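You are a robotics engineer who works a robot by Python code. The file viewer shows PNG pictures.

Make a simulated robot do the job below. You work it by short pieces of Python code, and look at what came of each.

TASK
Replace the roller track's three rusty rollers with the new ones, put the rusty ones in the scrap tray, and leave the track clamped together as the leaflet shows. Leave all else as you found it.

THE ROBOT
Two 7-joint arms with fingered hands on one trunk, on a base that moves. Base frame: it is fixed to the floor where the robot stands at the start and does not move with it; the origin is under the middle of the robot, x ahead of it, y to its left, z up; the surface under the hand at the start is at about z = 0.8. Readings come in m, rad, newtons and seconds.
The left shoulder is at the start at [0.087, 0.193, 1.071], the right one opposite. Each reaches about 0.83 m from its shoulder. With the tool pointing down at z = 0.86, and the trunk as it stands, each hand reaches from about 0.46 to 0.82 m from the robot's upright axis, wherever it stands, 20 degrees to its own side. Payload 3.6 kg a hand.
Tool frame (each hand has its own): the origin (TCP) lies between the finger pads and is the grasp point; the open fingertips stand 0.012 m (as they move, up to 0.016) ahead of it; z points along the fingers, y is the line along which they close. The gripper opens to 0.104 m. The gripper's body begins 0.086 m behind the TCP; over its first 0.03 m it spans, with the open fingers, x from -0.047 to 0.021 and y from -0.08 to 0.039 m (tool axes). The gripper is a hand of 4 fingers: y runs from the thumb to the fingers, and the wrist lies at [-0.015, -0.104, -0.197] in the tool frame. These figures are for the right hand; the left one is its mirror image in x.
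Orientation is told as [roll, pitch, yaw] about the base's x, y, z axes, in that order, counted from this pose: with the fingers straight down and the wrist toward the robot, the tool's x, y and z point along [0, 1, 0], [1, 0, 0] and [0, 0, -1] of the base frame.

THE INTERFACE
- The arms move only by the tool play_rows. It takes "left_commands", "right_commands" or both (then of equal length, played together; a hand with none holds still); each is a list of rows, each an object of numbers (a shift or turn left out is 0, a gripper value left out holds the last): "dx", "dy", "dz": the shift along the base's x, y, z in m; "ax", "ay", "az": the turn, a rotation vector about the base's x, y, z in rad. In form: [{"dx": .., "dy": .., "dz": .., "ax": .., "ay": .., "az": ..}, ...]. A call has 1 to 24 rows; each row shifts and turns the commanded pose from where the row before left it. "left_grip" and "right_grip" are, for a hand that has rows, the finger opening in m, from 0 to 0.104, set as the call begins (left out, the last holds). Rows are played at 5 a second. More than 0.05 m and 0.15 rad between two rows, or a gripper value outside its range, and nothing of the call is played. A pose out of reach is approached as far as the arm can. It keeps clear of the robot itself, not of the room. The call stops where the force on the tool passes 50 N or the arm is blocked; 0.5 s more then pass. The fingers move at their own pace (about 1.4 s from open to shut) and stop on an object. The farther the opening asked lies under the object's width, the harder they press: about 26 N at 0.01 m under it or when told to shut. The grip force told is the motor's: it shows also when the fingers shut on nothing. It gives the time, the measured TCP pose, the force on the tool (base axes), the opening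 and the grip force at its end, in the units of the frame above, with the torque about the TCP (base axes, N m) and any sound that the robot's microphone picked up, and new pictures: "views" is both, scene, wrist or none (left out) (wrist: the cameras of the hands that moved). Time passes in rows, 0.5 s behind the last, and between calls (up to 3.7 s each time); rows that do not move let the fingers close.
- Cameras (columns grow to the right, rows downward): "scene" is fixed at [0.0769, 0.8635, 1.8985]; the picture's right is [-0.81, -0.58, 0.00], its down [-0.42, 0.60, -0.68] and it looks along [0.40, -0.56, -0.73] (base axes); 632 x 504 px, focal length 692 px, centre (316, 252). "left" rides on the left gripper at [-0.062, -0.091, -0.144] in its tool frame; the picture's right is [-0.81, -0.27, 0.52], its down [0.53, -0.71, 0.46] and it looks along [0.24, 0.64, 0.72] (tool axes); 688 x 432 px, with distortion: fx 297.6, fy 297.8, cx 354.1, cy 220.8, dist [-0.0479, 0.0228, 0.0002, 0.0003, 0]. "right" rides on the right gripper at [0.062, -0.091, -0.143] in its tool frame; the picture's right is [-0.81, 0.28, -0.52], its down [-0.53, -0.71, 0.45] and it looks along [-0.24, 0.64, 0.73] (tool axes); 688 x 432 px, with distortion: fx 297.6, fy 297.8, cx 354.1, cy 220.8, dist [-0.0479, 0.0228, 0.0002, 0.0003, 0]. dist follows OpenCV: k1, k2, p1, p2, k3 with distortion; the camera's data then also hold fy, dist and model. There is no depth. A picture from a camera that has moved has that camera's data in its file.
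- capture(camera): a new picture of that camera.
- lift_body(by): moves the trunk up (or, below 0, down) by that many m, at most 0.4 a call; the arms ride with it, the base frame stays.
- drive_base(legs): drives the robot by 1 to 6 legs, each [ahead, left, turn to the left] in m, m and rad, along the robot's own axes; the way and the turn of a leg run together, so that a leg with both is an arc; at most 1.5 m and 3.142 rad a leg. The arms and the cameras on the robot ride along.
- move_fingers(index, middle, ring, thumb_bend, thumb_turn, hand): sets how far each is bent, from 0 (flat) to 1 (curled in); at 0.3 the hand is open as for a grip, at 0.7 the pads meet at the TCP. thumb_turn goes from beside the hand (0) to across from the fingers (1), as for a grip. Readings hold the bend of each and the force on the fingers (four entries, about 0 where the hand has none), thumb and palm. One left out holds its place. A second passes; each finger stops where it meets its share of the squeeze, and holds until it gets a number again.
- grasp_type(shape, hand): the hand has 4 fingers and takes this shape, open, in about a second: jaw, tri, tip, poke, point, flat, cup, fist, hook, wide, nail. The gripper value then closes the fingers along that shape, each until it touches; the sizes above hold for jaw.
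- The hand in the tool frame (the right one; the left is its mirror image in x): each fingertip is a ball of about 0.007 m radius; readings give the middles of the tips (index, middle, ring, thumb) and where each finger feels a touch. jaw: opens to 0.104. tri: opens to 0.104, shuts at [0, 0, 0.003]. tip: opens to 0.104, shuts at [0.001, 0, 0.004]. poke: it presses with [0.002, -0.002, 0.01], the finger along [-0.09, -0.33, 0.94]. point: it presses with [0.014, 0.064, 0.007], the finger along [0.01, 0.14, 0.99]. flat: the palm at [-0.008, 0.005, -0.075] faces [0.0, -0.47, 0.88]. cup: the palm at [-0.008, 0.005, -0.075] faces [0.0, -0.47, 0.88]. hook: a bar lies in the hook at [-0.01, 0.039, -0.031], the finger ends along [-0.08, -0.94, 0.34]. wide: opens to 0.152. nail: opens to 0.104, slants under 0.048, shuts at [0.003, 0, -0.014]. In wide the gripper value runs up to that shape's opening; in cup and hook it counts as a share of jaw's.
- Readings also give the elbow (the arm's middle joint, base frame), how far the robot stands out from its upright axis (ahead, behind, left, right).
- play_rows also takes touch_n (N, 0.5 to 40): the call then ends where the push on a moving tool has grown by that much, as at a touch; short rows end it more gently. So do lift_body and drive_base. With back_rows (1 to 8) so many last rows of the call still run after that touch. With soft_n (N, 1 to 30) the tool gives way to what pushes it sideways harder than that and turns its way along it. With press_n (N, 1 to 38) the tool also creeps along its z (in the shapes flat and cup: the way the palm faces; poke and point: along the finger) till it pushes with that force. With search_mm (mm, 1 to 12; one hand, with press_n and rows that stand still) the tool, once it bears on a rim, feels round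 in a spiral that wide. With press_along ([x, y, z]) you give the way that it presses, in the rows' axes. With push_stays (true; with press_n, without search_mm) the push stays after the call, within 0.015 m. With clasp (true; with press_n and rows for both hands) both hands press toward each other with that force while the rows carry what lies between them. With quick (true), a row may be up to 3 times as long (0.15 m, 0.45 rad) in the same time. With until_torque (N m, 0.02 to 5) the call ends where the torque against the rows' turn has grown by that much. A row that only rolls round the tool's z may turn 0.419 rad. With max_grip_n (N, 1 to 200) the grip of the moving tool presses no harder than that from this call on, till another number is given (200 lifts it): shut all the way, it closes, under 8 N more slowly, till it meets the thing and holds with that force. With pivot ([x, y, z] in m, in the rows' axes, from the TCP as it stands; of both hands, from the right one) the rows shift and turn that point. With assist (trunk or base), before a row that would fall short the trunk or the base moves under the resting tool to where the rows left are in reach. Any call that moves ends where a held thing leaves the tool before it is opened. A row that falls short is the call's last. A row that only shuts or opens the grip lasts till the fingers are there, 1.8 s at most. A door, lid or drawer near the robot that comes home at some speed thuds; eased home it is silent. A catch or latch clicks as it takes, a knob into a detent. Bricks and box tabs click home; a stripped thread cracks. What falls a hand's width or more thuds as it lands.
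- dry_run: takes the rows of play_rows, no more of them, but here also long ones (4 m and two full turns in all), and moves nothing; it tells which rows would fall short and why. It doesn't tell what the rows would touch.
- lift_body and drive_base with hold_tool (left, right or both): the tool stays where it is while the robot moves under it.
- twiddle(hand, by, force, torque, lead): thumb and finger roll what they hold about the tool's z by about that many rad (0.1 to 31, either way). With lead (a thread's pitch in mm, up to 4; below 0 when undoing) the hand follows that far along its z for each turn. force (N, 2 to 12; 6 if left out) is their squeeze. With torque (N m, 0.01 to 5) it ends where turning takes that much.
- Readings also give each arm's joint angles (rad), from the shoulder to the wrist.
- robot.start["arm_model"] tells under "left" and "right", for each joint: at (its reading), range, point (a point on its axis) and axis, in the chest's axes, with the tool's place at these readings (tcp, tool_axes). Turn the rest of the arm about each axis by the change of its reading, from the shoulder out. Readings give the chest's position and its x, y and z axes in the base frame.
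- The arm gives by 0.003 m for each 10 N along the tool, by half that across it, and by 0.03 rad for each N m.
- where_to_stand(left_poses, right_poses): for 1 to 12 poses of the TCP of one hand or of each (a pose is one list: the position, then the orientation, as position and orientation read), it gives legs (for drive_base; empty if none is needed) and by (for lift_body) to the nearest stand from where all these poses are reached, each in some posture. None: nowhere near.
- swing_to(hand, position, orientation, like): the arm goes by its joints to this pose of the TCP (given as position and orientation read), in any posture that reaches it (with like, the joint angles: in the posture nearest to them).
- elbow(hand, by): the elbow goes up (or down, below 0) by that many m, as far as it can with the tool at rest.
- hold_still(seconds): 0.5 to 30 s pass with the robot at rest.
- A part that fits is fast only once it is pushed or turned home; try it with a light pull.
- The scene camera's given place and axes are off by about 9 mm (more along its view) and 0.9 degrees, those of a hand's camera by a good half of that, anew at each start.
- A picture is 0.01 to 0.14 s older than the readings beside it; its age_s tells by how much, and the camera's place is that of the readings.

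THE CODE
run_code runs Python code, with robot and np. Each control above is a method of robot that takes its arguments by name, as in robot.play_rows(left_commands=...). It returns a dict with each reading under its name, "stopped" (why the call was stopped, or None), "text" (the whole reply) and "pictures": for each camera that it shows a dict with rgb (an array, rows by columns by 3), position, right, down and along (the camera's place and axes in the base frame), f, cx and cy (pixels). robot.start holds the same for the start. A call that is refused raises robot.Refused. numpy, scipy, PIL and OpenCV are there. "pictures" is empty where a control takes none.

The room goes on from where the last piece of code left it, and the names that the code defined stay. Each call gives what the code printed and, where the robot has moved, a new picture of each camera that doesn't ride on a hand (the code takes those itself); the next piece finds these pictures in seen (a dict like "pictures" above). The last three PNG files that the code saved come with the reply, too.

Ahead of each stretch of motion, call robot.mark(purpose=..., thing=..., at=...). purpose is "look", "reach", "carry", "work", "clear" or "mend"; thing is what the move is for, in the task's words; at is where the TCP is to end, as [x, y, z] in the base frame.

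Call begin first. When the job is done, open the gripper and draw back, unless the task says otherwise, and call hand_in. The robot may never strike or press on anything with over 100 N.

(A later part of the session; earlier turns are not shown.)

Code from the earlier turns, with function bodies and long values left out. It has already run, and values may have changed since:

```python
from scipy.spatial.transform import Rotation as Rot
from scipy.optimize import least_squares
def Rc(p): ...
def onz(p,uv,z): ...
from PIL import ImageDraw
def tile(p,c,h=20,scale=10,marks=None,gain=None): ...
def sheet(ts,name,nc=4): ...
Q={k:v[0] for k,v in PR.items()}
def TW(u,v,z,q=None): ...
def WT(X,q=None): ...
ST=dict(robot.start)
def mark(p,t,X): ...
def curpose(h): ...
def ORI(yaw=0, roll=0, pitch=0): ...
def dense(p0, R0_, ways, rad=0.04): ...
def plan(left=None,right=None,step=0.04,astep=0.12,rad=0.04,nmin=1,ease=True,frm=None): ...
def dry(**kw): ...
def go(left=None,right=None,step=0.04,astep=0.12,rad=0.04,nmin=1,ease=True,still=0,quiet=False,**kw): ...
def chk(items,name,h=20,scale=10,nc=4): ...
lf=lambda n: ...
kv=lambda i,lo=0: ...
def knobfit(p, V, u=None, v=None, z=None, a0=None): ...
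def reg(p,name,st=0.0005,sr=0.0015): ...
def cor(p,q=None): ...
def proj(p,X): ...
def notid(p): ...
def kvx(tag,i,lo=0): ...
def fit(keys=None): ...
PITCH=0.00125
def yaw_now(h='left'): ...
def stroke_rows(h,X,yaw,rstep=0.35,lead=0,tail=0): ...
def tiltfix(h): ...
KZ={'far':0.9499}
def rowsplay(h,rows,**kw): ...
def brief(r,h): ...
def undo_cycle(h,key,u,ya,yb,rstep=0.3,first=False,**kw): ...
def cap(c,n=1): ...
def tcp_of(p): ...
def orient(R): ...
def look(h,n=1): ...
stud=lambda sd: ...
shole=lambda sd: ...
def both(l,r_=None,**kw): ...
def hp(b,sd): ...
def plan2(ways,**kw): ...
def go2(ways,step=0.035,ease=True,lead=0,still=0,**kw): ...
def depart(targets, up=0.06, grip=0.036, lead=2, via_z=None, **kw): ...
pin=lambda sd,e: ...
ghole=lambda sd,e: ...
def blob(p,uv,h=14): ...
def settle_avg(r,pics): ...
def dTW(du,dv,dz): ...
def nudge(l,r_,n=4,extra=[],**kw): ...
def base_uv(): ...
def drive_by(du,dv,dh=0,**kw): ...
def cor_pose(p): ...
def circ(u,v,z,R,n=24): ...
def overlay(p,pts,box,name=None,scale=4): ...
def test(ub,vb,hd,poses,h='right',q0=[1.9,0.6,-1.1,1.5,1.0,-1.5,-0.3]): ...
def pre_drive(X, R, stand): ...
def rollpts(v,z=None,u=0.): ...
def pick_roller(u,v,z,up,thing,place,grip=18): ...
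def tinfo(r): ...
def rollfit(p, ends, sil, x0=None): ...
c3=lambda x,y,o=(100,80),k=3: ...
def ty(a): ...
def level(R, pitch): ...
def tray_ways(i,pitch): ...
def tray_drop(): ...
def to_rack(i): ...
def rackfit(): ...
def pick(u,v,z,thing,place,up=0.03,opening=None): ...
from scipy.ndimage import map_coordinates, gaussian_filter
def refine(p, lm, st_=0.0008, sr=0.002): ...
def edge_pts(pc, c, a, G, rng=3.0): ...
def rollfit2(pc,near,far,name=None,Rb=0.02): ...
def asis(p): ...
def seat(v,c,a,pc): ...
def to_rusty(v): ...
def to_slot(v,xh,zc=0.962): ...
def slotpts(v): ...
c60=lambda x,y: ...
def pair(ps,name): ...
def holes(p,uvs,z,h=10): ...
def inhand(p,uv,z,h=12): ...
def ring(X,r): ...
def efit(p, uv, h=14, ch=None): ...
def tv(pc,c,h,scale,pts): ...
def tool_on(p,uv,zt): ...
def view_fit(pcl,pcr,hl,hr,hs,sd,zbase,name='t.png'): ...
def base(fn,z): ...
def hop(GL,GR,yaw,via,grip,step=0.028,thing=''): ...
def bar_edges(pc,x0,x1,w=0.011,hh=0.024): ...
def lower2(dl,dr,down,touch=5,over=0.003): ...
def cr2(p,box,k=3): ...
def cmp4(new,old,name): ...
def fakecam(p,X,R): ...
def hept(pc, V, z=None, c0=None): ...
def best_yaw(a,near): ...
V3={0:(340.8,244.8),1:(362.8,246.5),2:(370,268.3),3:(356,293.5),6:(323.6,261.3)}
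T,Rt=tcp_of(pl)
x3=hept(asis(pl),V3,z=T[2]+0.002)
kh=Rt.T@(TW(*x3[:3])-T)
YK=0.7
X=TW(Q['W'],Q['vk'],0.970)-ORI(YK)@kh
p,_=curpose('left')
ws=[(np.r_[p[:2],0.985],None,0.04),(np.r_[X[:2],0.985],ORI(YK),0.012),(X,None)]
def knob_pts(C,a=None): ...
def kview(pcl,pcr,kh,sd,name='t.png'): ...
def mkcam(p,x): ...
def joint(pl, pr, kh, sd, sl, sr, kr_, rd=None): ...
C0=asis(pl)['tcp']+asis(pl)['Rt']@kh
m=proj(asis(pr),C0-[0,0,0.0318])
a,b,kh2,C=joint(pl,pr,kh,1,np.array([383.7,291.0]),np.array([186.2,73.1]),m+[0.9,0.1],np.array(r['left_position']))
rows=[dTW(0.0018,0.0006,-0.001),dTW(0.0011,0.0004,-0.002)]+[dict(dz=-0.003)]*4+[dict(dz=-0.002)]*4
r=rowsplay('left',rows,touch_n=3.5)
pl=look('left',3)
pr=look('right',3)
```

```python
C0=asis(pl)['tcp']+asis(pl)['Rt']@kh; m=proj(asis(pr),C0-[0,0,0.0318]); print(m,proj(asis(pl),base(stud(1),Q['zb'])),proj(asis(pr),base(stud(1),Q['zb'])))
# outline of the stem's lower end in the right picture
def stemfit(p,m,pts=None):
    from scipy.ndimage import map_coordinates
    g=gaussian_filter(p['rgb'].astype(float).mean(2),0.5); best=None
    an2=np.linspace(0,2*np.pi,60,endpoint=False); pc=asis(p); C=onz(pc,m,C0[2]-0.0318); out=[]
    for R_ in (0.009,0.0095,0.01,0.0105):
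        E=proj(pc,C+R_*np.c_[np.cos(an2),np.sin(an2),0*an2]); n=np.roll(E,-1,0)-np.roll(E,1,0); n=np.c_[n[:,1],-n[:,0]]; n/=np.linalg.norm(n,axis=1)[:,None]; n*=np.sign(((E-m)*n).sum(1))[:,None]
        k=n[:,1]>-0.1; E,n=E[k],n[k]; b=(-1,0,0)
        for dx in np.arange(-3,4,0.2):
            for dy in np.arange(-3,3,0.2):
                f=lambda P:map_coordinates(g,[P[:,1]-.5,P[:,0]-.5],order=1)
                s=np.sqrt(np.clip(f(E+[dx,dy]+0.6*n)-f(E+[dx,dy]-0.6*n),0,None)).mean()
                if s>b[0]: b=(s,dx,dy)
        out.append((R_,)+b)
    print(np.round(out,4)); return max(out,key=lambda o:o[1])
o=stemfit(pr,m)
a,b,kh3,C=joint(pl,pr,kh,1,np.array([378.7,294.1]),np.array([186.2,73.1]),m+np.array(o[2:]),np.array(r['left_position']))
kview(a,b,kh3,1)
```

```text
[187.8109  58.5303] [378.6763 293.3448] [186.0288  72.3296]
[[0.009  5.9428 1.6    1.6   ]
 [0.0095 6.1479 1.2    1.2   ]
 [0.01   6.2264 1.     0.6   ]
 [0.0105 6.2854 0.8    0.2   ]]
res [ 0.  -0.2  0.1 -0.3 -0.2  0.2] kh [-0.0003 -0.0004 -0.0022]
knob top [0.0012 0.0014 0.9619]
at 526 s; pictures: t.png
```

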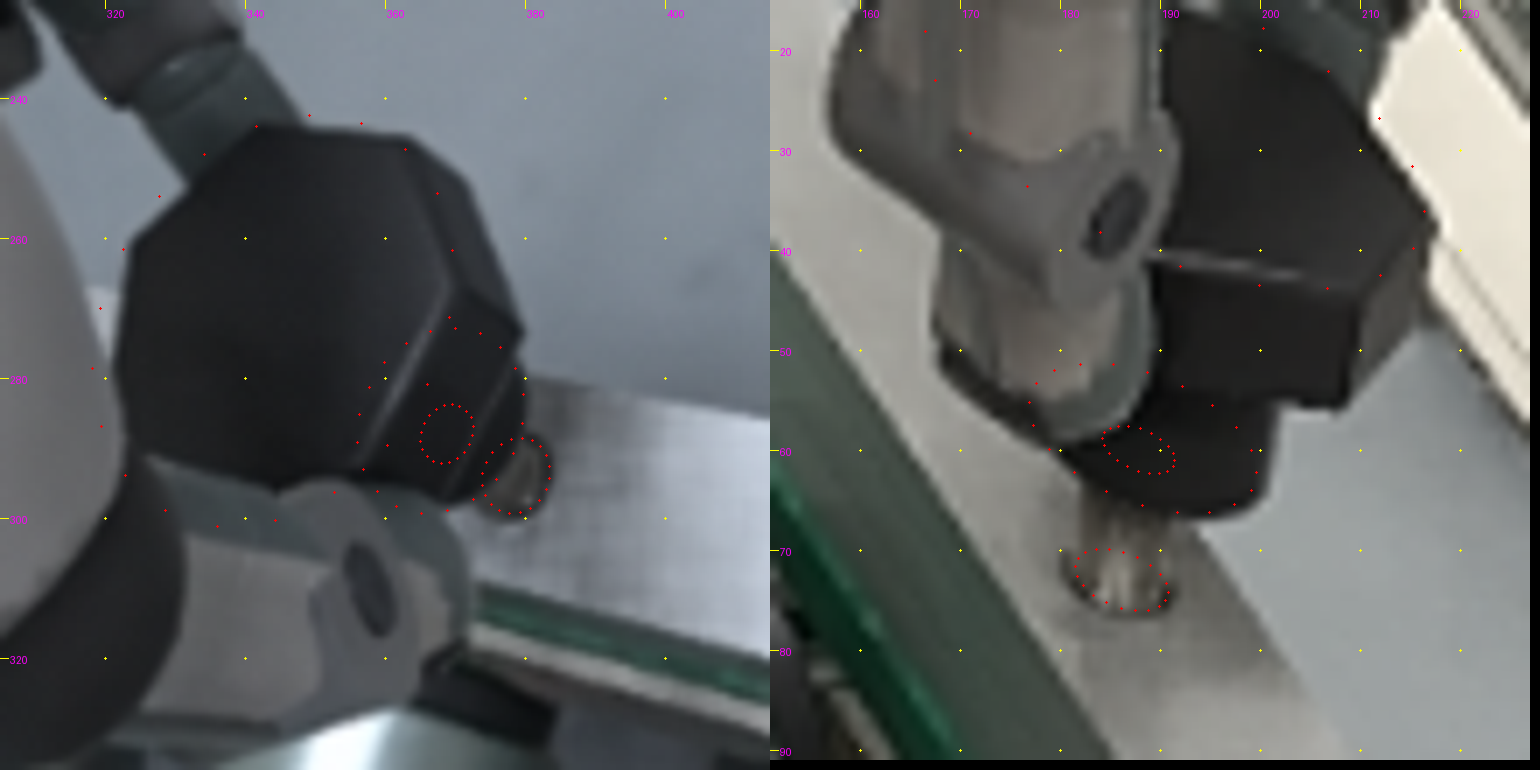

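```python
rows=[dTW(-0.0011,-0.0013,0.0003),dict(dx=0.)]+[dict(dz=-0.002)]*7
r=rowsplay('left',rows,touch_n=4); brief(r,'left'); print(r['left_touch'])
pl=look('left',3); pr=look('right',3); kview(asis(pl),asis(pr),kh3,1)
```

```text
t 528.1 stopped in row 9 (left hand): the force on the tool changed by as much as was asked; the commanded pose now lies on the row's line, as far along as the tool got [ 0.1171 -0.0303  0.9487] [-0.002  -0.004   0.7038] F [-1.5, 0.4, 1.4] None T [-0.02, -0.02, 0.07] w 0.0356 gf 10.2 []
[[-0.0006, 0.019, 0.0047], None, None, [0.0005, -0.0199, 0.0031]]
knob top [0.0003 0.0001 0.952 ]
at 528 s; pictures: scene, t.png
```

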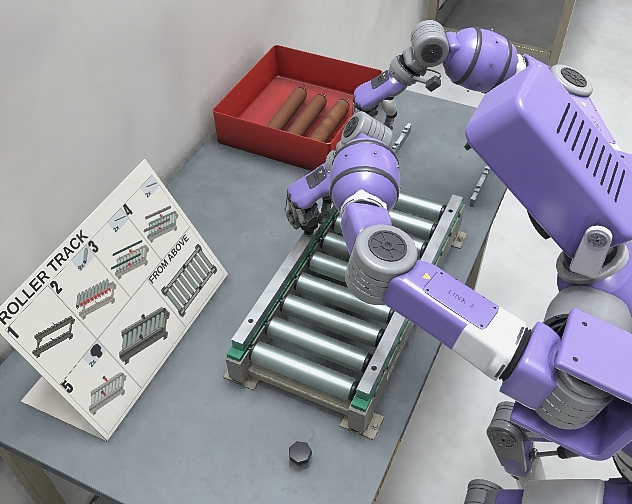

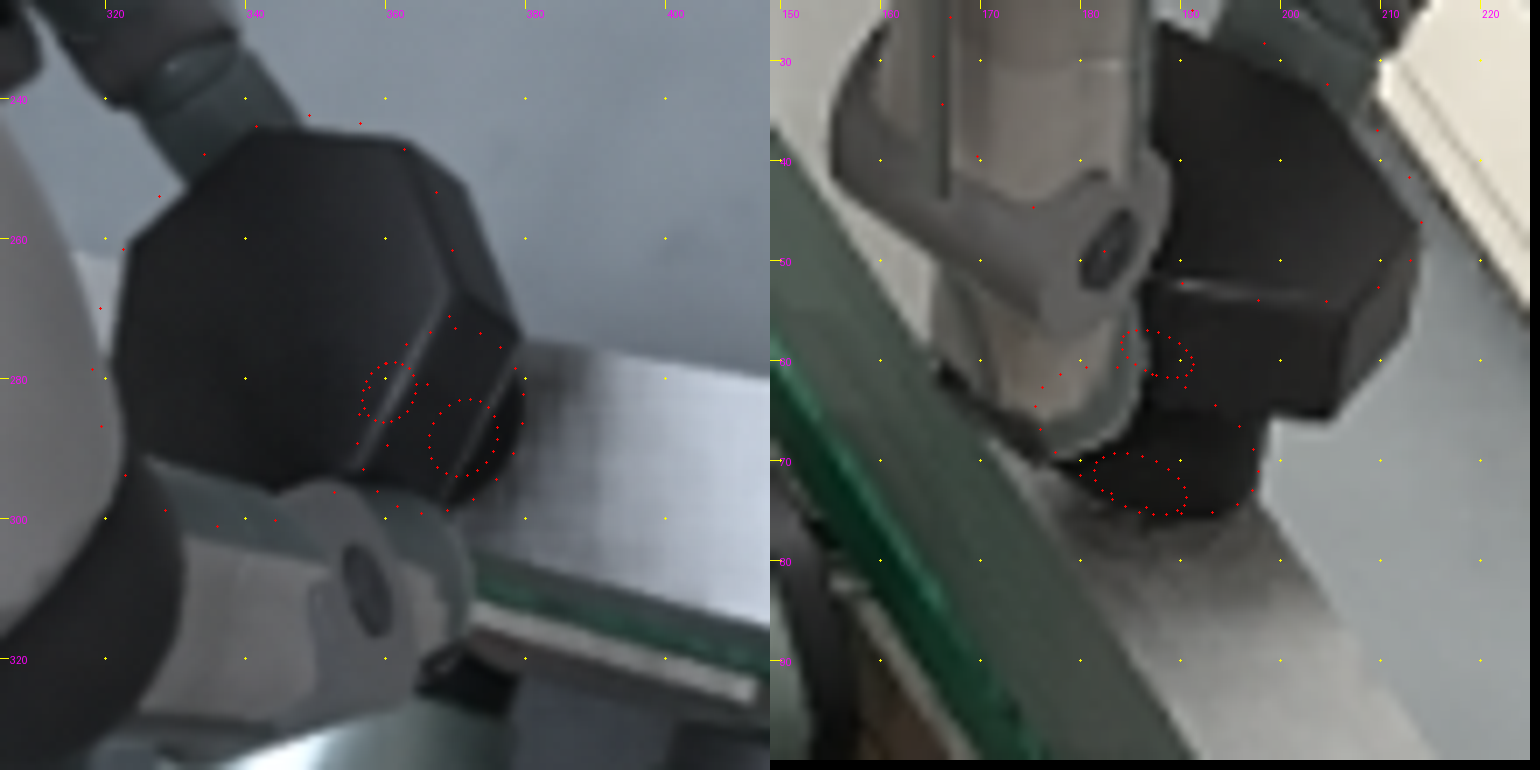

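```python
KZ['far']=0.952; TURN={'far':0.,'near':0.}; EXY={'far':np.zeros(2),'near':np.zeros(2)}; BIAS={'far':np.zeros(3),'near':np.zeros(3)}
def do_cycle(key,u,ya,yb,rstep=0.3,first=False,tq=0.25,gn=10,h='left'):
    X=TW(u,Q['vk'],KZ[key]-0.0028); p=np.array(ST[h+'_position'])
    if not first:
        rows=stroke_rows(h,np.r_[p[:2]+EXY[key],X[2]+BIAS[key][2]],ya,0.35,lead=1); t=tiltfix(h); rows[0].update({k:0.5*v for k,v in t.items()})
        r=rowsplay(h,rows,grip=0.05)
        if r['stopped']: brief(r,h); return r
        p=np.array(r[h+'_position']); BIAS[key]=BIAS[key]+0.4*(X-p)*[0,0,1]
    y0=yaw_now(h); dz=PITCH*(yb-y0)/2/np.pi
    rows=stroke_rows(h,p+[0,0,dz],yb,rstep,lead=0 if first else 2)
    r=rowsplay(h,rows,grip=0.02,max_grip_n=gn,press_n=2.5,press_along=[0,0,-1],until_torque=tq); print('  from',WT(p),end=' '); brief(r,h)
    dy=(yaw_now(h)-y0); dy=dy-2*np.pi if dy>0.5 else dy; TURN[key]-=dy; KZ[key]+=PITCH*dy/2/np.pi; print('  turned',round(TURN[key],2),'top should be',round(KZ[key],4),r[h+'_touch'])
    p2=np.array(r[h+'_position']); EXY[key]=0.5*(X-(p+p2)/2)[:2]
    return r
mark('work','far knob',TW(0.118,Q['vk'],0.944))
KPIC=[pr]
r=do_cycle('far',Q['W'],0.75,-1.5,first=True)
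pl=look('left',2); pr=look('right',3); KPIC.append(pr); kview(asis(pl),asis(pr),kh3,1)
```

```text
from [ 0.1185 -0.0297  0.9497] t 530.3 None [ 0.1175 -0.0303  0.9486] [-0.003  -0.008  -1.5042] F [2.6, 3.5, 2.8] None T [0.01, -0.04, 0.04] w 0.0358 gf 10.0 []
  turned 2.21 top should be 0.9516 [[-0.0001, 0.0194, 0.0049], None, None, [0.0004, -0.0203, 0.0027]]
knob top [0.0006 0.     0.9516]
at 530 s; pictures: scene, t.png
```

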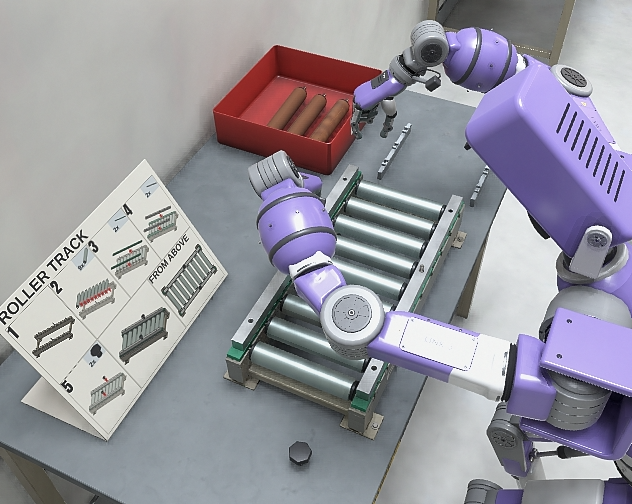

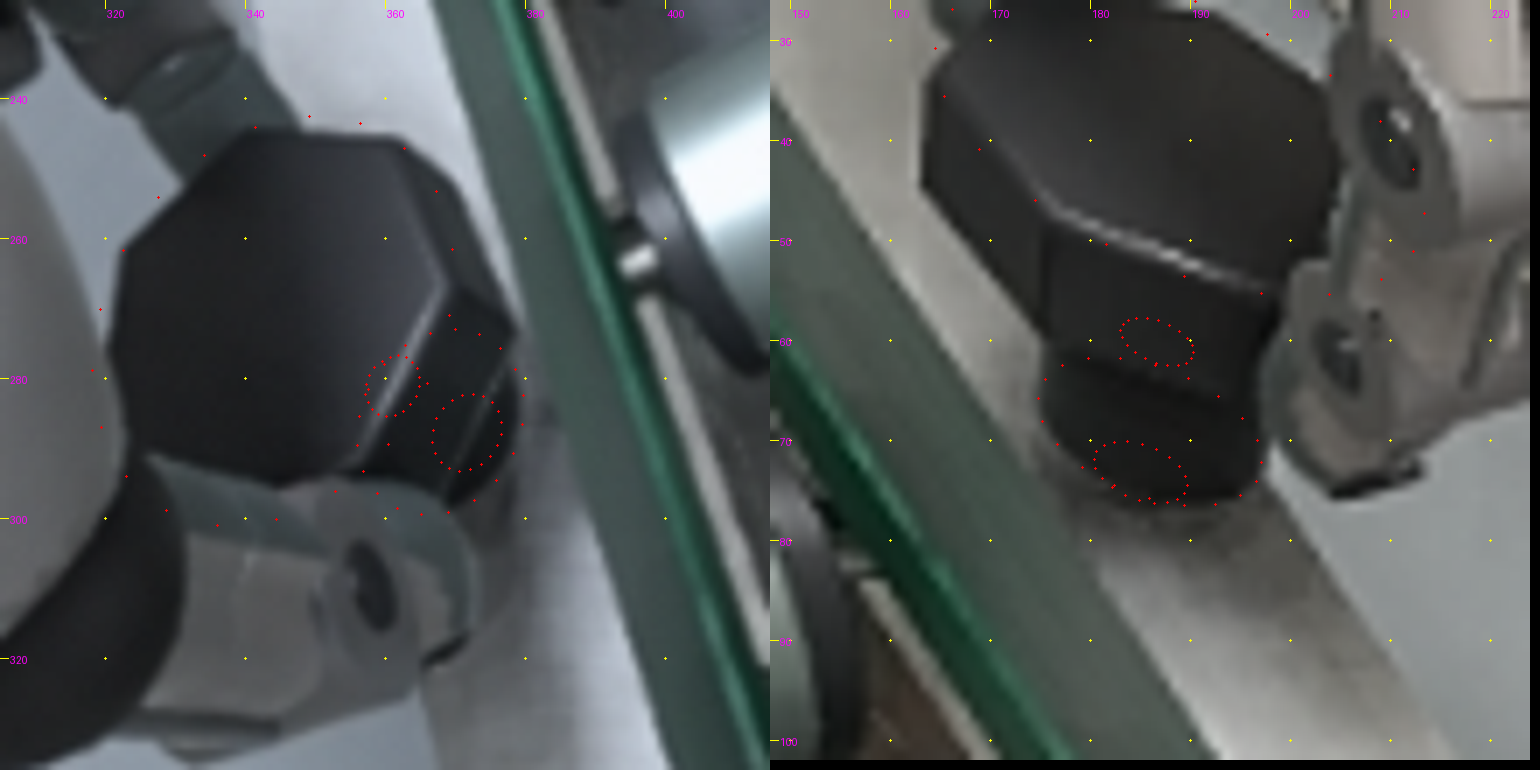

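```python
for i in range(4):
    r=do_cycle('far',Q['W'],0.74,-1.504)
    KPIC.append(look('right',3))
    if r['stopped']: break
sheet([tile(p,(187,55),32,7) for p in KPIC],'t.png',3)
pl=look('left',2); tile(pl,(345,270),50,7,gain=0.7).save('u.png')
```

```text
from [ 0.1168 -0.0309  0.9474] t 537.5 None [ 0.1169 -0.0317  0.946 ] [-0.002   0.002  -1.5082] F [-1.1, 0.1, 0.8] None T [-0.04, 0.0, 0.04] w 0.034 gf 9.4 []
  turned 4.46 top should be 0.9511 [[0.0003, 0.019, 0.0035], None, None, [0.0003, -0.0202, 0.0033]]
  from [ 0.1184 -0.0298  0.9483] t 543.6 None [ 0.1184 -0.0313  0.9469] [-0.001   0.     -1.5062] F [-1.1, -3.5, 2.9] None T [-0.03, 0.0, 0.03] w 0.0336 gf 10.3 []
  turned 6.7 top should be 0.9507 [[-0.0002, 0.0199, 0.0043], None, None, [0.0003, -0.0198, 0.0022]]
  from [ 0.118  -0.0294  0.9469] t 550.8 None [ 0.1174 -0.0305  0.9453] [ 0.001  -0.003  -1.5082] F [1.7, -1.6, 2.1] None T [-0.01, 0.02, 0.06] w 0.0346 gf 9.6 []
  turned 8.96 top should be 0.9502 [[-0.0001, 0.0196, 0.0038], None, None, [-0.0011, -0.0198, 0.0028]]
  from [ 0.1171 -0.0307  0.9473] t 556.7 None [ 0.1171 -0.0306  0.9447] [-0.003  -0.001  -1.5122] F [2.9, -2.3, 2.0] None T [-0.04, -0.05, 0.05] w 0.0356 gf 10.1 []
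  turned 11.22 top should be 0.9498 [[-0.0001, 0.0204, 0.0039], None, None, [0.0005, -0.0185, 0.0032]]
at 557 s; pictures: scene, t.png, u.png
```

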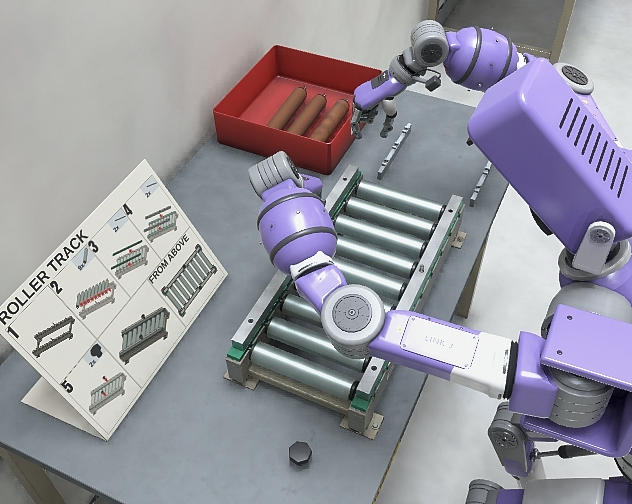

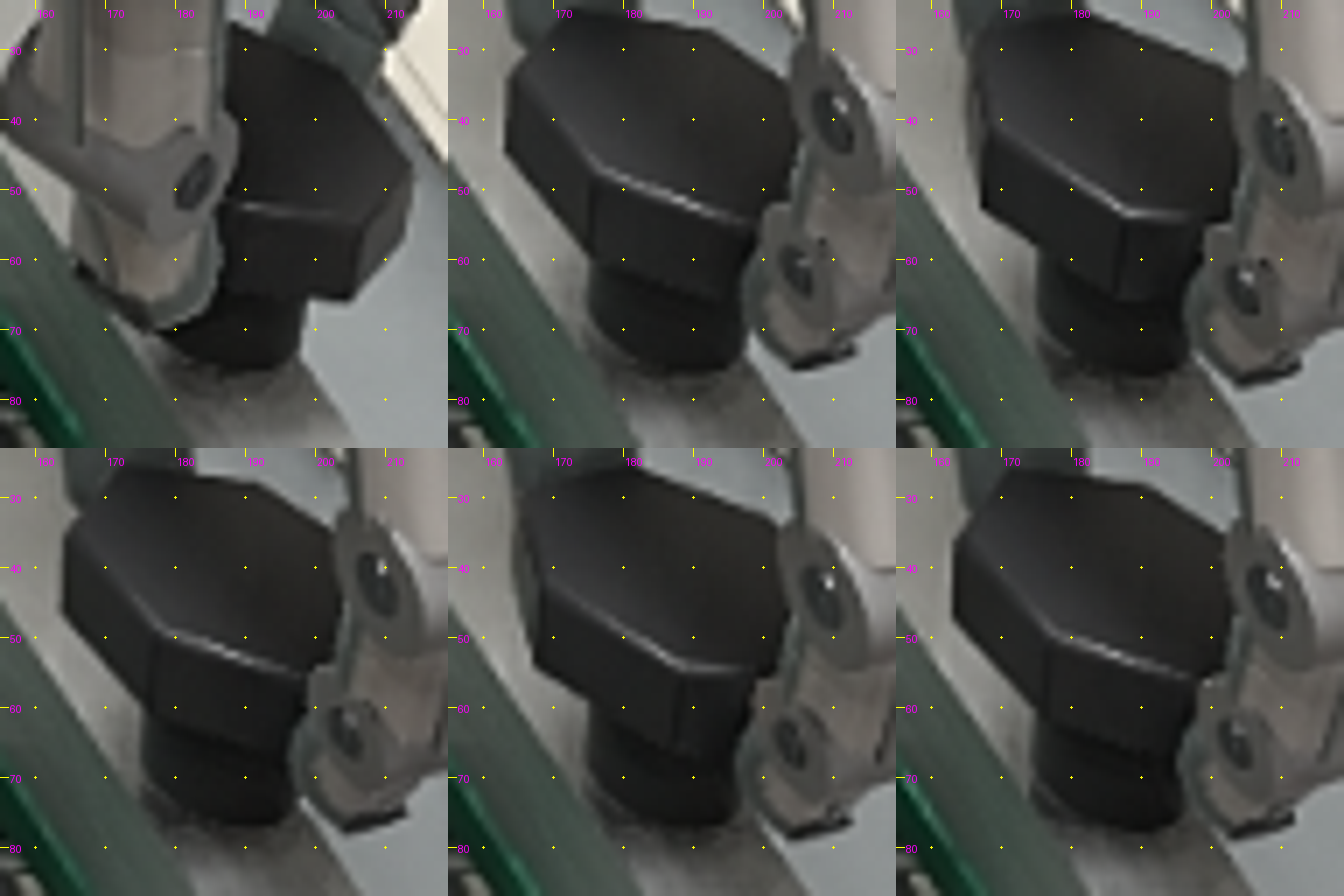

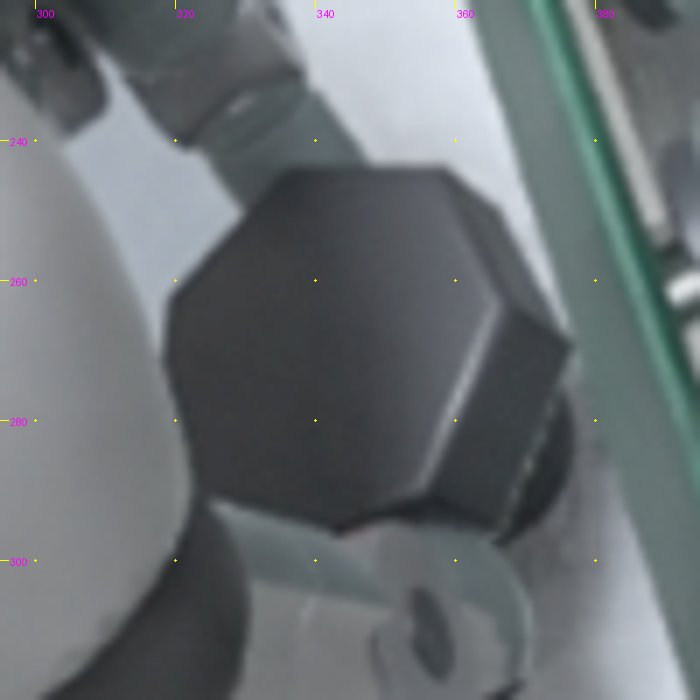

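```python
for i in range(6):
    r=do_cycle('far',Q['W'],0.74,-1.504)
    KPIC.append(look('right',3))
    if r['stopped']: break
sheet([tile(p,(187,57),32,7) for p in KPIC[-6:]],'t.png',3)
pl=look('left',2); tile(pl,(345,270),50,7,gain=0.7).save('u.png')
```

```text
from [ 0.1184 -0.0305  0.9467] t 563.2 None [ 0.1177 -0.0307  0.946 ] [ 0.001   0.     -1.5072] F [2.4, -1.2, 2.7] None T [0.0, -0.02, 0.05] w 0.0345 gf 9.9 []
  turned 13.47 top should be 0.9493 [[-0.0002, 0.0186, 0.0054], None, None, [-0.0004, -0.0195, 0.0033]]
  from [ 0.1179 -0.0294  0.9448] t 570.1 None [ 0.1169 -0.0309  0.9449] [ 0.001  -0.002  -1.5092] F [0.9, -3.1, 1.9] None T [-0.01, -0.02, 0.05] w 0.034 gf 9.3 []
  turned 15.72 top should be 0.9489 [[0.0002, 0.0194, 0.004], None, None, [0.0005, -0.019, 0.0026]]
  from [ 0.1177 -0.0288  0.9455] t 576.0 None [ 0.1182 -0.0311  0.9451] [ 0.002   0.004  -1.5022] F [0.6, -2.1, 3.0] None T [-0.04, -0.04, 0.0] w 0.0331 gf 10.5 []
  turned 17.97 top should be 0.9484 [[-0.0002, 0.0193, 0.0039], None, None, [0.0004, -0.0193, 0.0037]]
  from [ 0.1192 -0.0297  0.9449] t 581.8 None [ 0.118  -0.0301  0.946 ] [-0.001  -0.002  -1.5052] F [0.5, -1.3, 2.1] None T [-0.03, 0.02, 0.04] w 0.0344 gf 10.0 []
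  turned 20.21 top should be 0.948 [[0.0006, 0.0196, 0.0046], None, None, [-0.001, -0.0196, 0.0025]]
  from [ 0.1185 -0.0298  0.9459] t 587.7 None [ 0.1188 -0.0314  0.9449] [-0.003  -0.002  -1.5062] F [-2.6, -0.6, 1.7] None T [0.0, -0.02, 0.04] w 0.0321 gf 10.3 []
  turned 22.46 top should be 0.9475 [[-0.0009, 0.0195, 0.005], None, None, [-0.0022, -0.02, 0.0031]]
  from [ 0.1181 -0.0303  0.9458] t 593.6 None [ 0.1167 -0.0322  0.9445] [ 0.      0.004  -1.5062] F [-2.2, 0.4, 3.5] None T [0.0, -0.02, 0.02] w 0.0303 gf 9.8 []
  turned 24.71 top should be 0.9471 [[0.0002, 0.0182, 0.0051], None, None, [-0.0008, -0.0209, 0.003]]
at 594 s; pictures: scene, t.png, u.png
```

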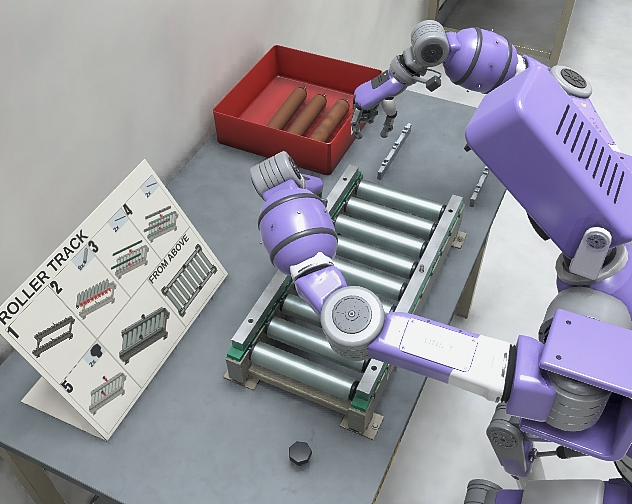

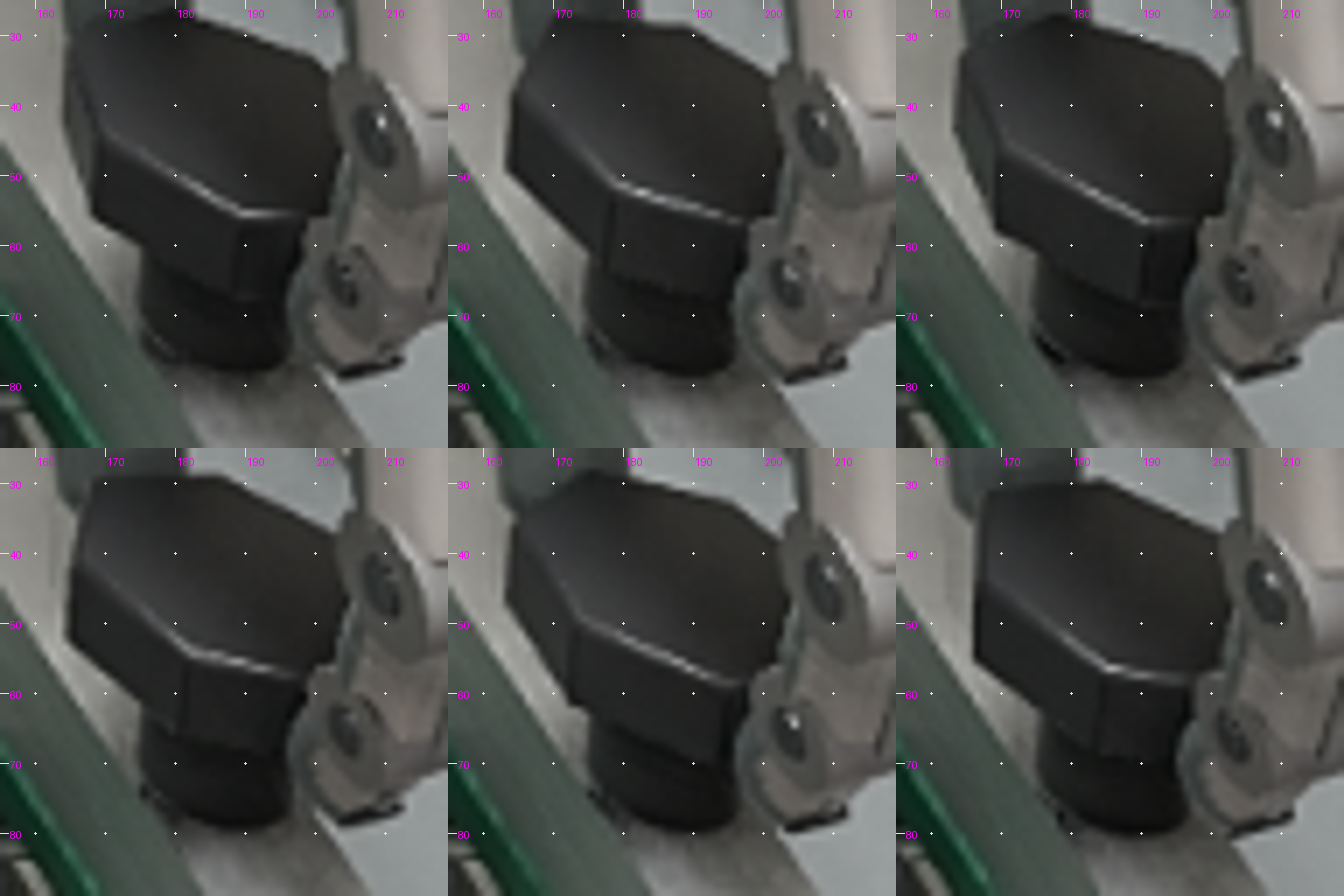

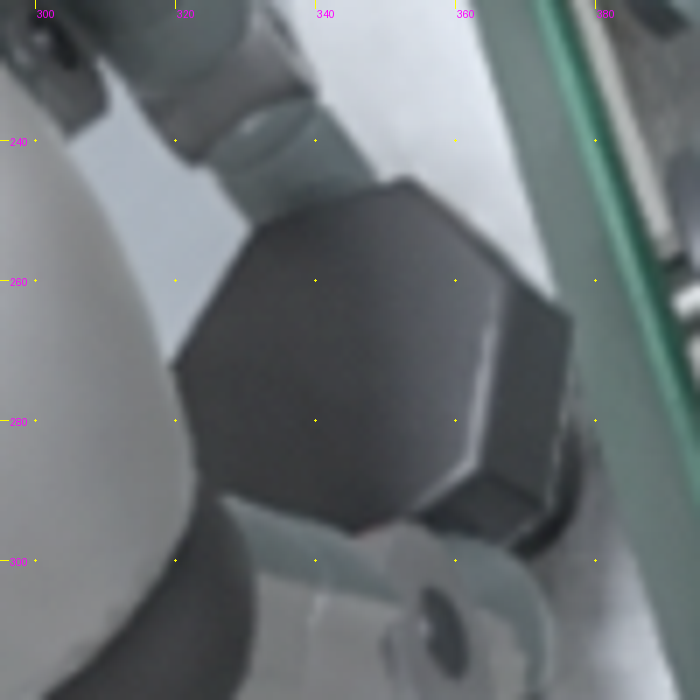

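```python
r=do_cycle('far',Q['W'],0.74,-1.504,rstep=0.16,tq=0.3,gn=16); print(r['text'])
KPIC.append(look('right',3))
sheet([tile(p,(187,57),32,7) for p in KPIC[-3:]],'t.png',3)
pl=look('left',2); tile(pl,(345,270),50,7,gain=0.7).save('u.png')
```

```text
from [ 0.118  -0.0319  0.9453] t 601.5 None [ 0.1165 -0.0325  0.9426] [-0.005   0.     -1.4952] F [-1.5, 0.5, 1.7] None T [0.01, 0.02, 0.2] w 0.032 gf 16.0 []
  turned 26.95 top should be 0.9466 [[0.0, 0.0184, 0.0041], None, None, [-0.0022, -0.0213, 0.0037]]
clock: 601.5
left_position: [0.6462, 0.0834, 0.9426]
left_orientation: [-0.005, 0.0, -1.322]
left_force: [-1.5, 0.5, 1.7]
left_wrist_torque: [0.01, 0.02, 0.2]
left_gripper_width: 0.032
left_grip_force: 16.0
left_shape: tip
left_bend: [0.58, 1.0, 1.0, 0.56, 1.0]
left_finger forces: [15.8, 0.0, 0.1, 0.0, 16.5, 0.0]
left_fingertips: [[0.0017, 0.0221, 0.0045], [0.0083, -0.0019, -0.0587], [0.0242, -0.0041, -0.0662], [-0.0033, -0.0254, 0.0027]]
left_touch: [[0.0, 0.0184, 0.0041], -, -, [-0.0022, -0.0213, 0.0037]]
left_joint angles: [2.122, 0.169, -1.19, 0.979, 1.744, -1.36, -0.712]
left_elbow: [0.393, 0.324, 1.0675]
right_position: [0.6615, -0.164, 1.0005]
right_orientation: [-0.004, 0.003, 0.676]
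right_force: [-0.8, 0.5, 0.0]
right_wrist_torque: [-0.01, -0.02, 0.02]
right_gripper_width: 0.035
right_grip_force: 0.1
right_shape: tip
right_bend: [0.55, 0.93, 0.95, 0.57, 1.0]
right_finger forces: [0.1, 0.1, 0.0, 0.1, 0.1, 0.0]
right_fingertips: [[0.0, 0.0259, 0.0046], [-0.0089, -0.0044, -0.0477], [-0.0249, -0.0077, -0.0568], [-0.0003, -0.0259, 0.0032]]
right_joint angles: [2.255, 1.122, -1.285, 1.564, 1.639, -1.293, -0.052]
right_elbow: [0.3543, -0.3728, 1.091]
left joints allow a turn about the tool's z of: [0.349, -2.618]
trunk travel left (down, up): [-0.3, 0.236]
robot x, y, heading: [0.035, 0.0404, 0.172]
stands out: [0.673, 0.284, 0.296, 0.528]
chest position: [0.1022, 0.0514, 1.0817]
chest axes: [[0.8149, 0.1393, -0.5626], [-0.1685, 0.9857, 0.0], [0.5546, 0.0948, 0.8267]]
at 602 s; pictures: scene, t.png, u.png
```

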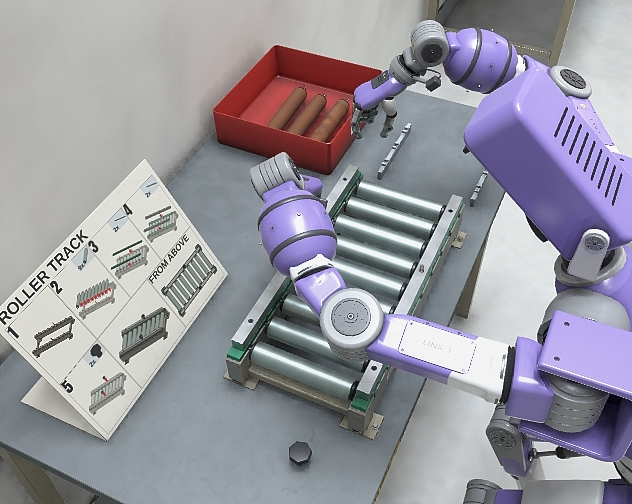

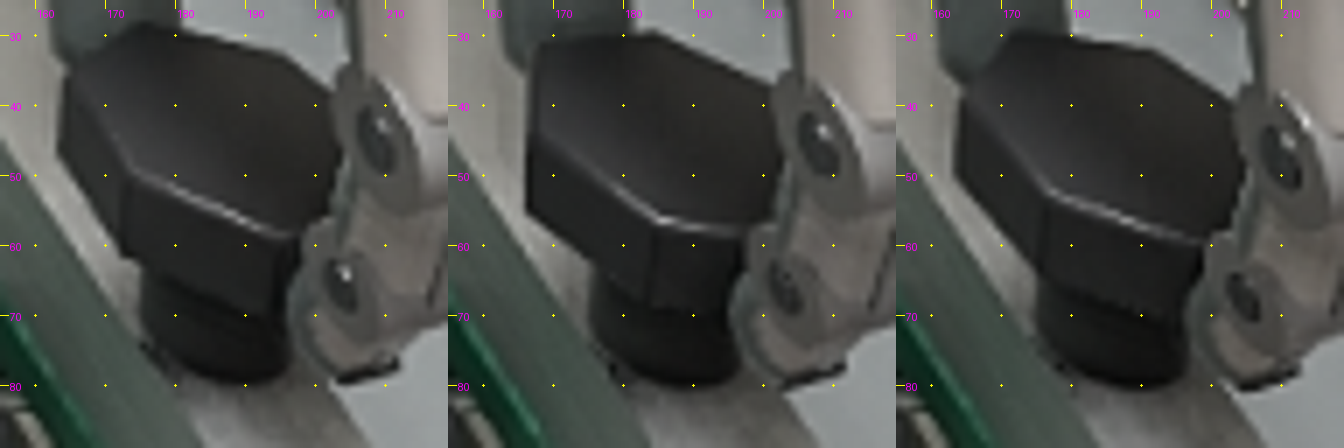

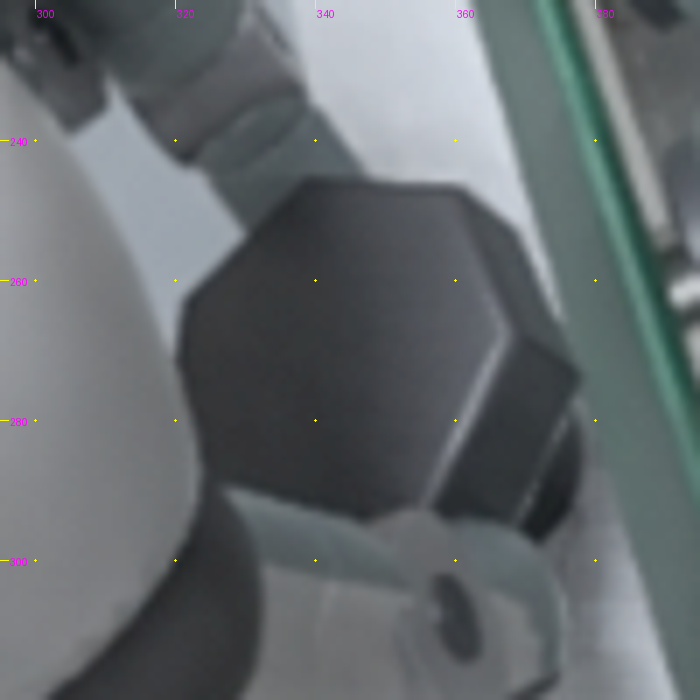

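```python
x=hept(asis(pl),{0:(339,245.3),1:(361,246.5),2:(368.3,267),3:(356,292.5),6:(321.3,262.5)},z=0.9467); print('angle now',x[3]%(2*np.pi/7),'at start',Q['ka']%(2*np.pi/7))
r=rowsplay('left',[dict(az=-0.05)]*6,grip=0.02,max_grip_n=20,until_torque=0.25); brief(r,'left'); print(r['left_touch'],r['left_fingertips'])
KPIC.append(look('right',3)); sheet([tile(p,(187,57),32,7) for p in KPIC[-2:]],'t.png',3)
pl=look('left',2); tile(pl,(345,270),50,7,gain=0.7).save('u.png')
```

```text
knob [ 0.1196 -0.0305  0.9467 -1.6907] res 1.12
angle now 0.10451436683926119 at start 0.5507144199860805
t 603.0 None [ 0.1171 -0.0313  0.9428] [-0.002  -0.002  -1.7932] F [-3.2, -0.5, 1.0] None T [-0.01, 0.03, 0.26] w 0.0307 gf 19.5 []
[[0.0007, 0.0186, 0.0038], None, None, [-0.0018, -0.0204, 0.0027]] [[0.0017, 0.0221, 0.0045], [0.0083, -0.0019, -0.0587], [0.0242, -0.0041, -0.0662], [-0.0029, -0.0258, 0.0026]]
at 603 s; pictures: scene, t.png, u.png
```

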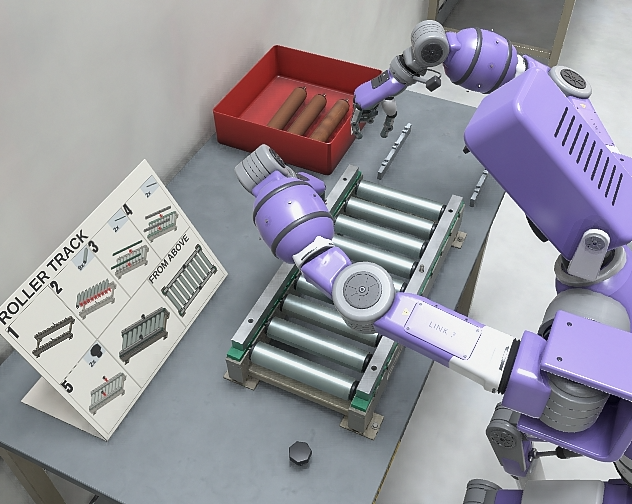

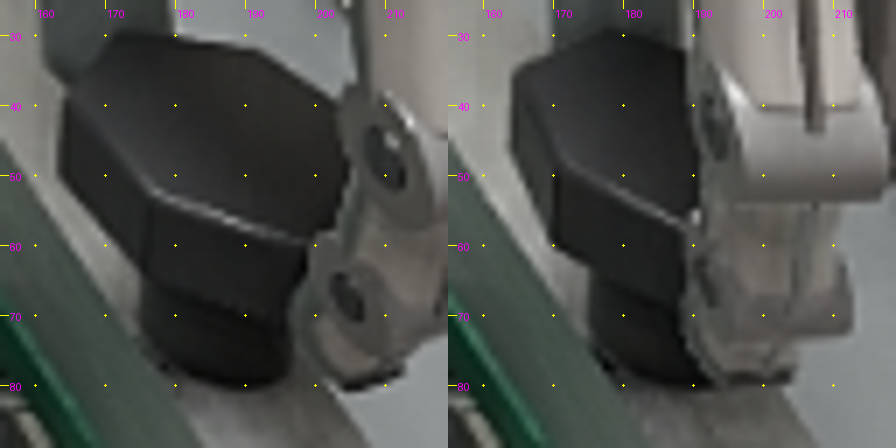

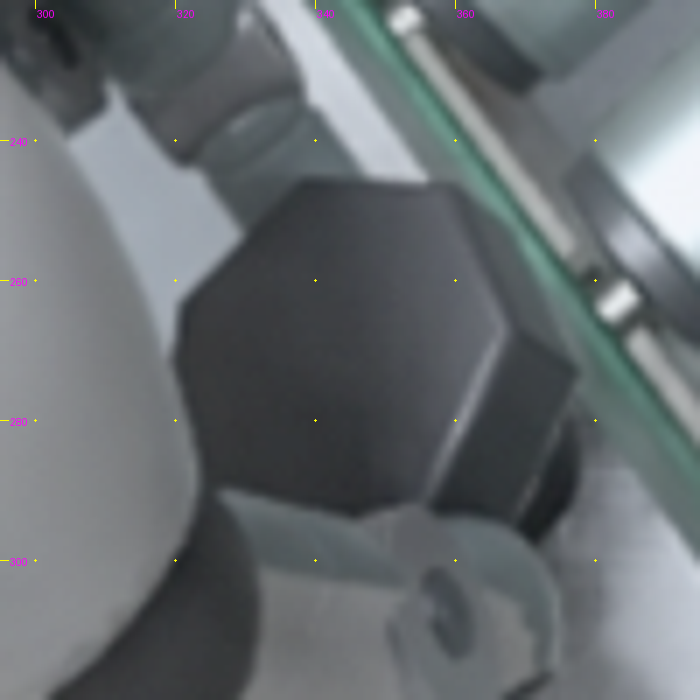

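```python
KZ['far']=0.9465; EXY['far']=(TW(Q['W'],Q['vk'],0)-np.array(ST['left_position']))[:2]*0.7
r=do_cycle('far',Q['W'],-1.793+3*np.pi/7,-1.65,rstep=0.08,tq=0.42,gn=20); print(r['left_fingertips'],[l for l in r['text'].split('\n') if not l.startswith(('left','right','chest','trunk','robot','stands','clock'))])
KPIC.append(look('right',3)); sheet([tile(p,(187,57),32,7) for p in KPIC[-3:]],'t.png',3)
pl=look('left',2); tile(pl,(345,270),50,7,gain=0.7).save('u.png')
```

```text
from [ 0.1188 -0.0304  0.9427] t 610.4 stopped in row 12 (left hand): the torque grew by the amount asked; the commanded pose is now the measured one [ 0.1174 -0.0313  0.942 ] [-0.003   0.001  -1.1162] F [-1.7, -1.9, 1.3] None T [-0.04, 0.0, 0.06] w 0.0308 gf 20.2 []
  turned 27.6 top should be 0.9464 [[-0.0035, 0.0186, 0.0051], None, None, [0.0027, -0.0207, 0.0033]]
[[-0.0041, 0.0219, 0.0038], [0.0085, -0.0026, -0.0585], [0.0251, -0.0049, -0.0659], [0.0045, -0.0259, 0.003]] ['stopped in row 12 (left hand): the torque grew by the amount asked; the commanded pose is now the measured one']
at 610 s; pictures: scene, t.png, u.png
```

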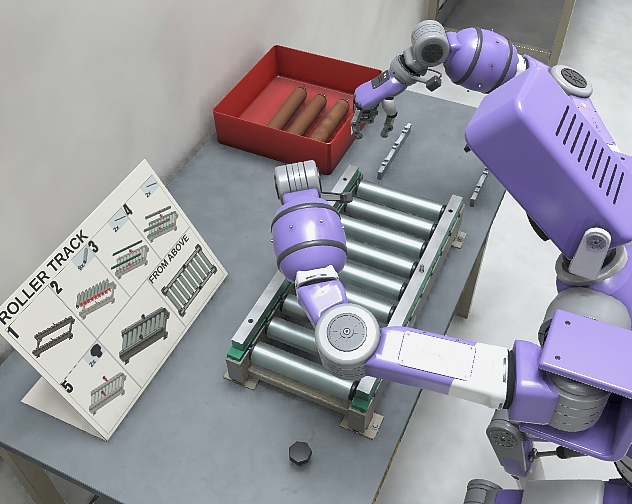

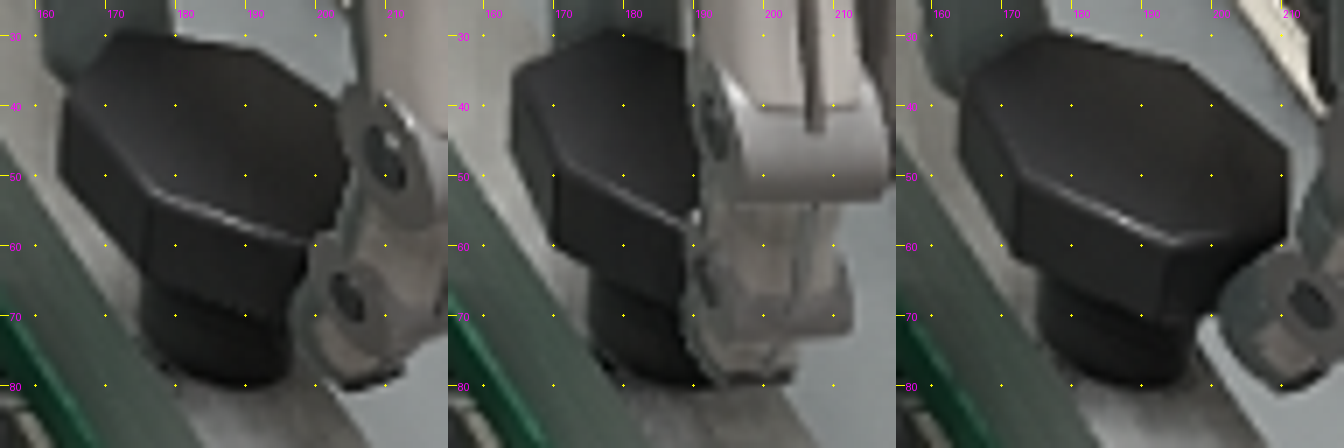

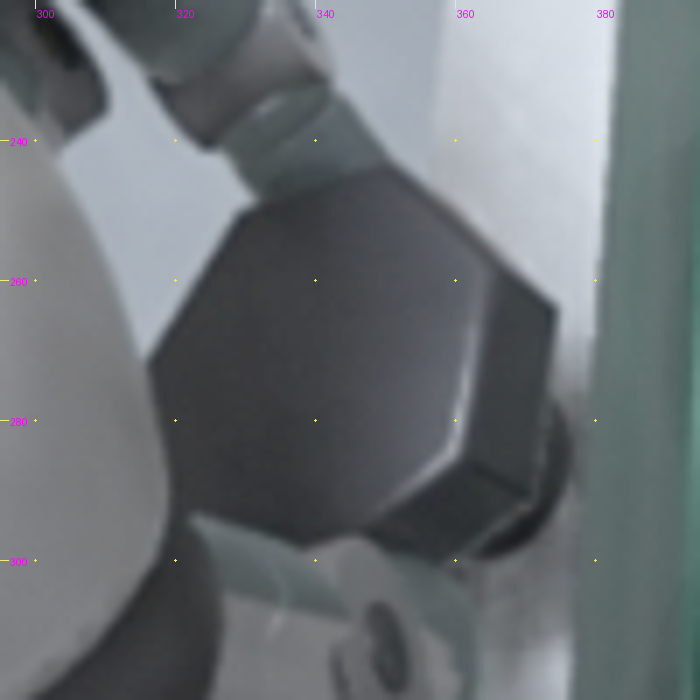

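```python
from scipy.ndimage import map_coordinates
def knob_angle(p,u,z=0.9466,free=True,show_=None):
    # angle of the head (mod 2pi/7) from the edges of its top and lower rim
    pc=asis(p); g=gaussian_filter(np.sqrt(p['rgb'].astype(float).mean(2)),0.6); gy,gx=np.gradient(g); best=[]
    t=np.linspace(0.12,0.88,8)[:,None]; o=WT(pc['position'])
    def score(a,dx,dy,draw=False):
        A=a-np.arange(8)*2*np.pi/7; T=np.array([TW(u+Q['kr']*np.cos(b),Q['vk']+Q['kr']*np.sin(b),z) for b in A])
        Ut=proj(pc,T); Ul=proj(pc,T-[0,0,0.0118]); segs=[(Ut[i],Ut[i+1]) for i in range(7)]
        for i in range(7):
            m=A[i]-np.pi/7
            if np.cos(m)*(o[0]-u)+np.sin(m)*(o[1]-Q['vk'])>0.02: segs+=[(Ul[i],Ul[i+1]),(Ut[i],Ul[i]),(Ut[i+1],Ul[i+1])]
        P=np.concatenate([s0+t*(s1-s0) for s0,s1 in segs]); N=np.concatenate([np.repeat([(s1-s0)[::-1]*[1,-1]/np.linalg.norm(s1-s0)],8,0) for s0,s1 in segs])
        if draw: return P+[dx,dy]
        D=np.array([(a_,b_) for a_ in dx for b_ in dy]); PP=P[None]+D[:,None]
        c=[PP[...,1]-.5,PP[...,0]-.5]; s=np.sqrt(np.abs(map_coordinates(gx,c,order=1)*N[:,0]+map_coordinates(gy,c,order=1)*N[:,1])).mean(1); k=s.argmax(); return s[k],D[k]
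    R=[(score(a,np.arange(-3,3.1,0.33),np.arange(-3,3.1,0.33)),a) for a in np.arange(0,2*np.pi/7,0.015)]
    (s,d),a=max(R,key=lambda w:w[0][0]); P=score(a,d[0],d[1],True)
    c=P.mean(0); h=int(np.abs(P-c).max()+8); im=tile(p,c,h,max(1,450//(2*h)),gain=0.7); k=max(1,450//(2*h)); dr=ImageDraw.Draw(im)
    for uv in P: X,Y=(uv-[int(c[0]-h),int(c[1]-h)])*k; dr.ellipse([X-1,Y-1,X+1,Y+1],fill=(255,0,0))
    print(p['cam'],'angle',round(a,3),'shift',np.round(d,1),'score',round(s,3)); return a,im
out=[knob_angle(p,Q['W']) for p in KPIC[-4:]]+[knob_angle(pl,Q['W'])]
sheet([o[1].resize((450,450)) for o in out],'t.png',3); print('start',Q['ka']%(2*np.pi/7))
```

```text
right angle 0.45 shift [0.3 0.3] score 0.857
right angle 0.105 shift [0.6 0.6] score 0.838
right angle 0.705 shift [-0.   0.3] score 0.816
right angle 0.795 shift [1.3 1. ] score 0.931
left angle 0.84 shift [-1.7 -0. ] score 0.928
start 0.5507144199860805
at 610 s; pictures: t.png
```

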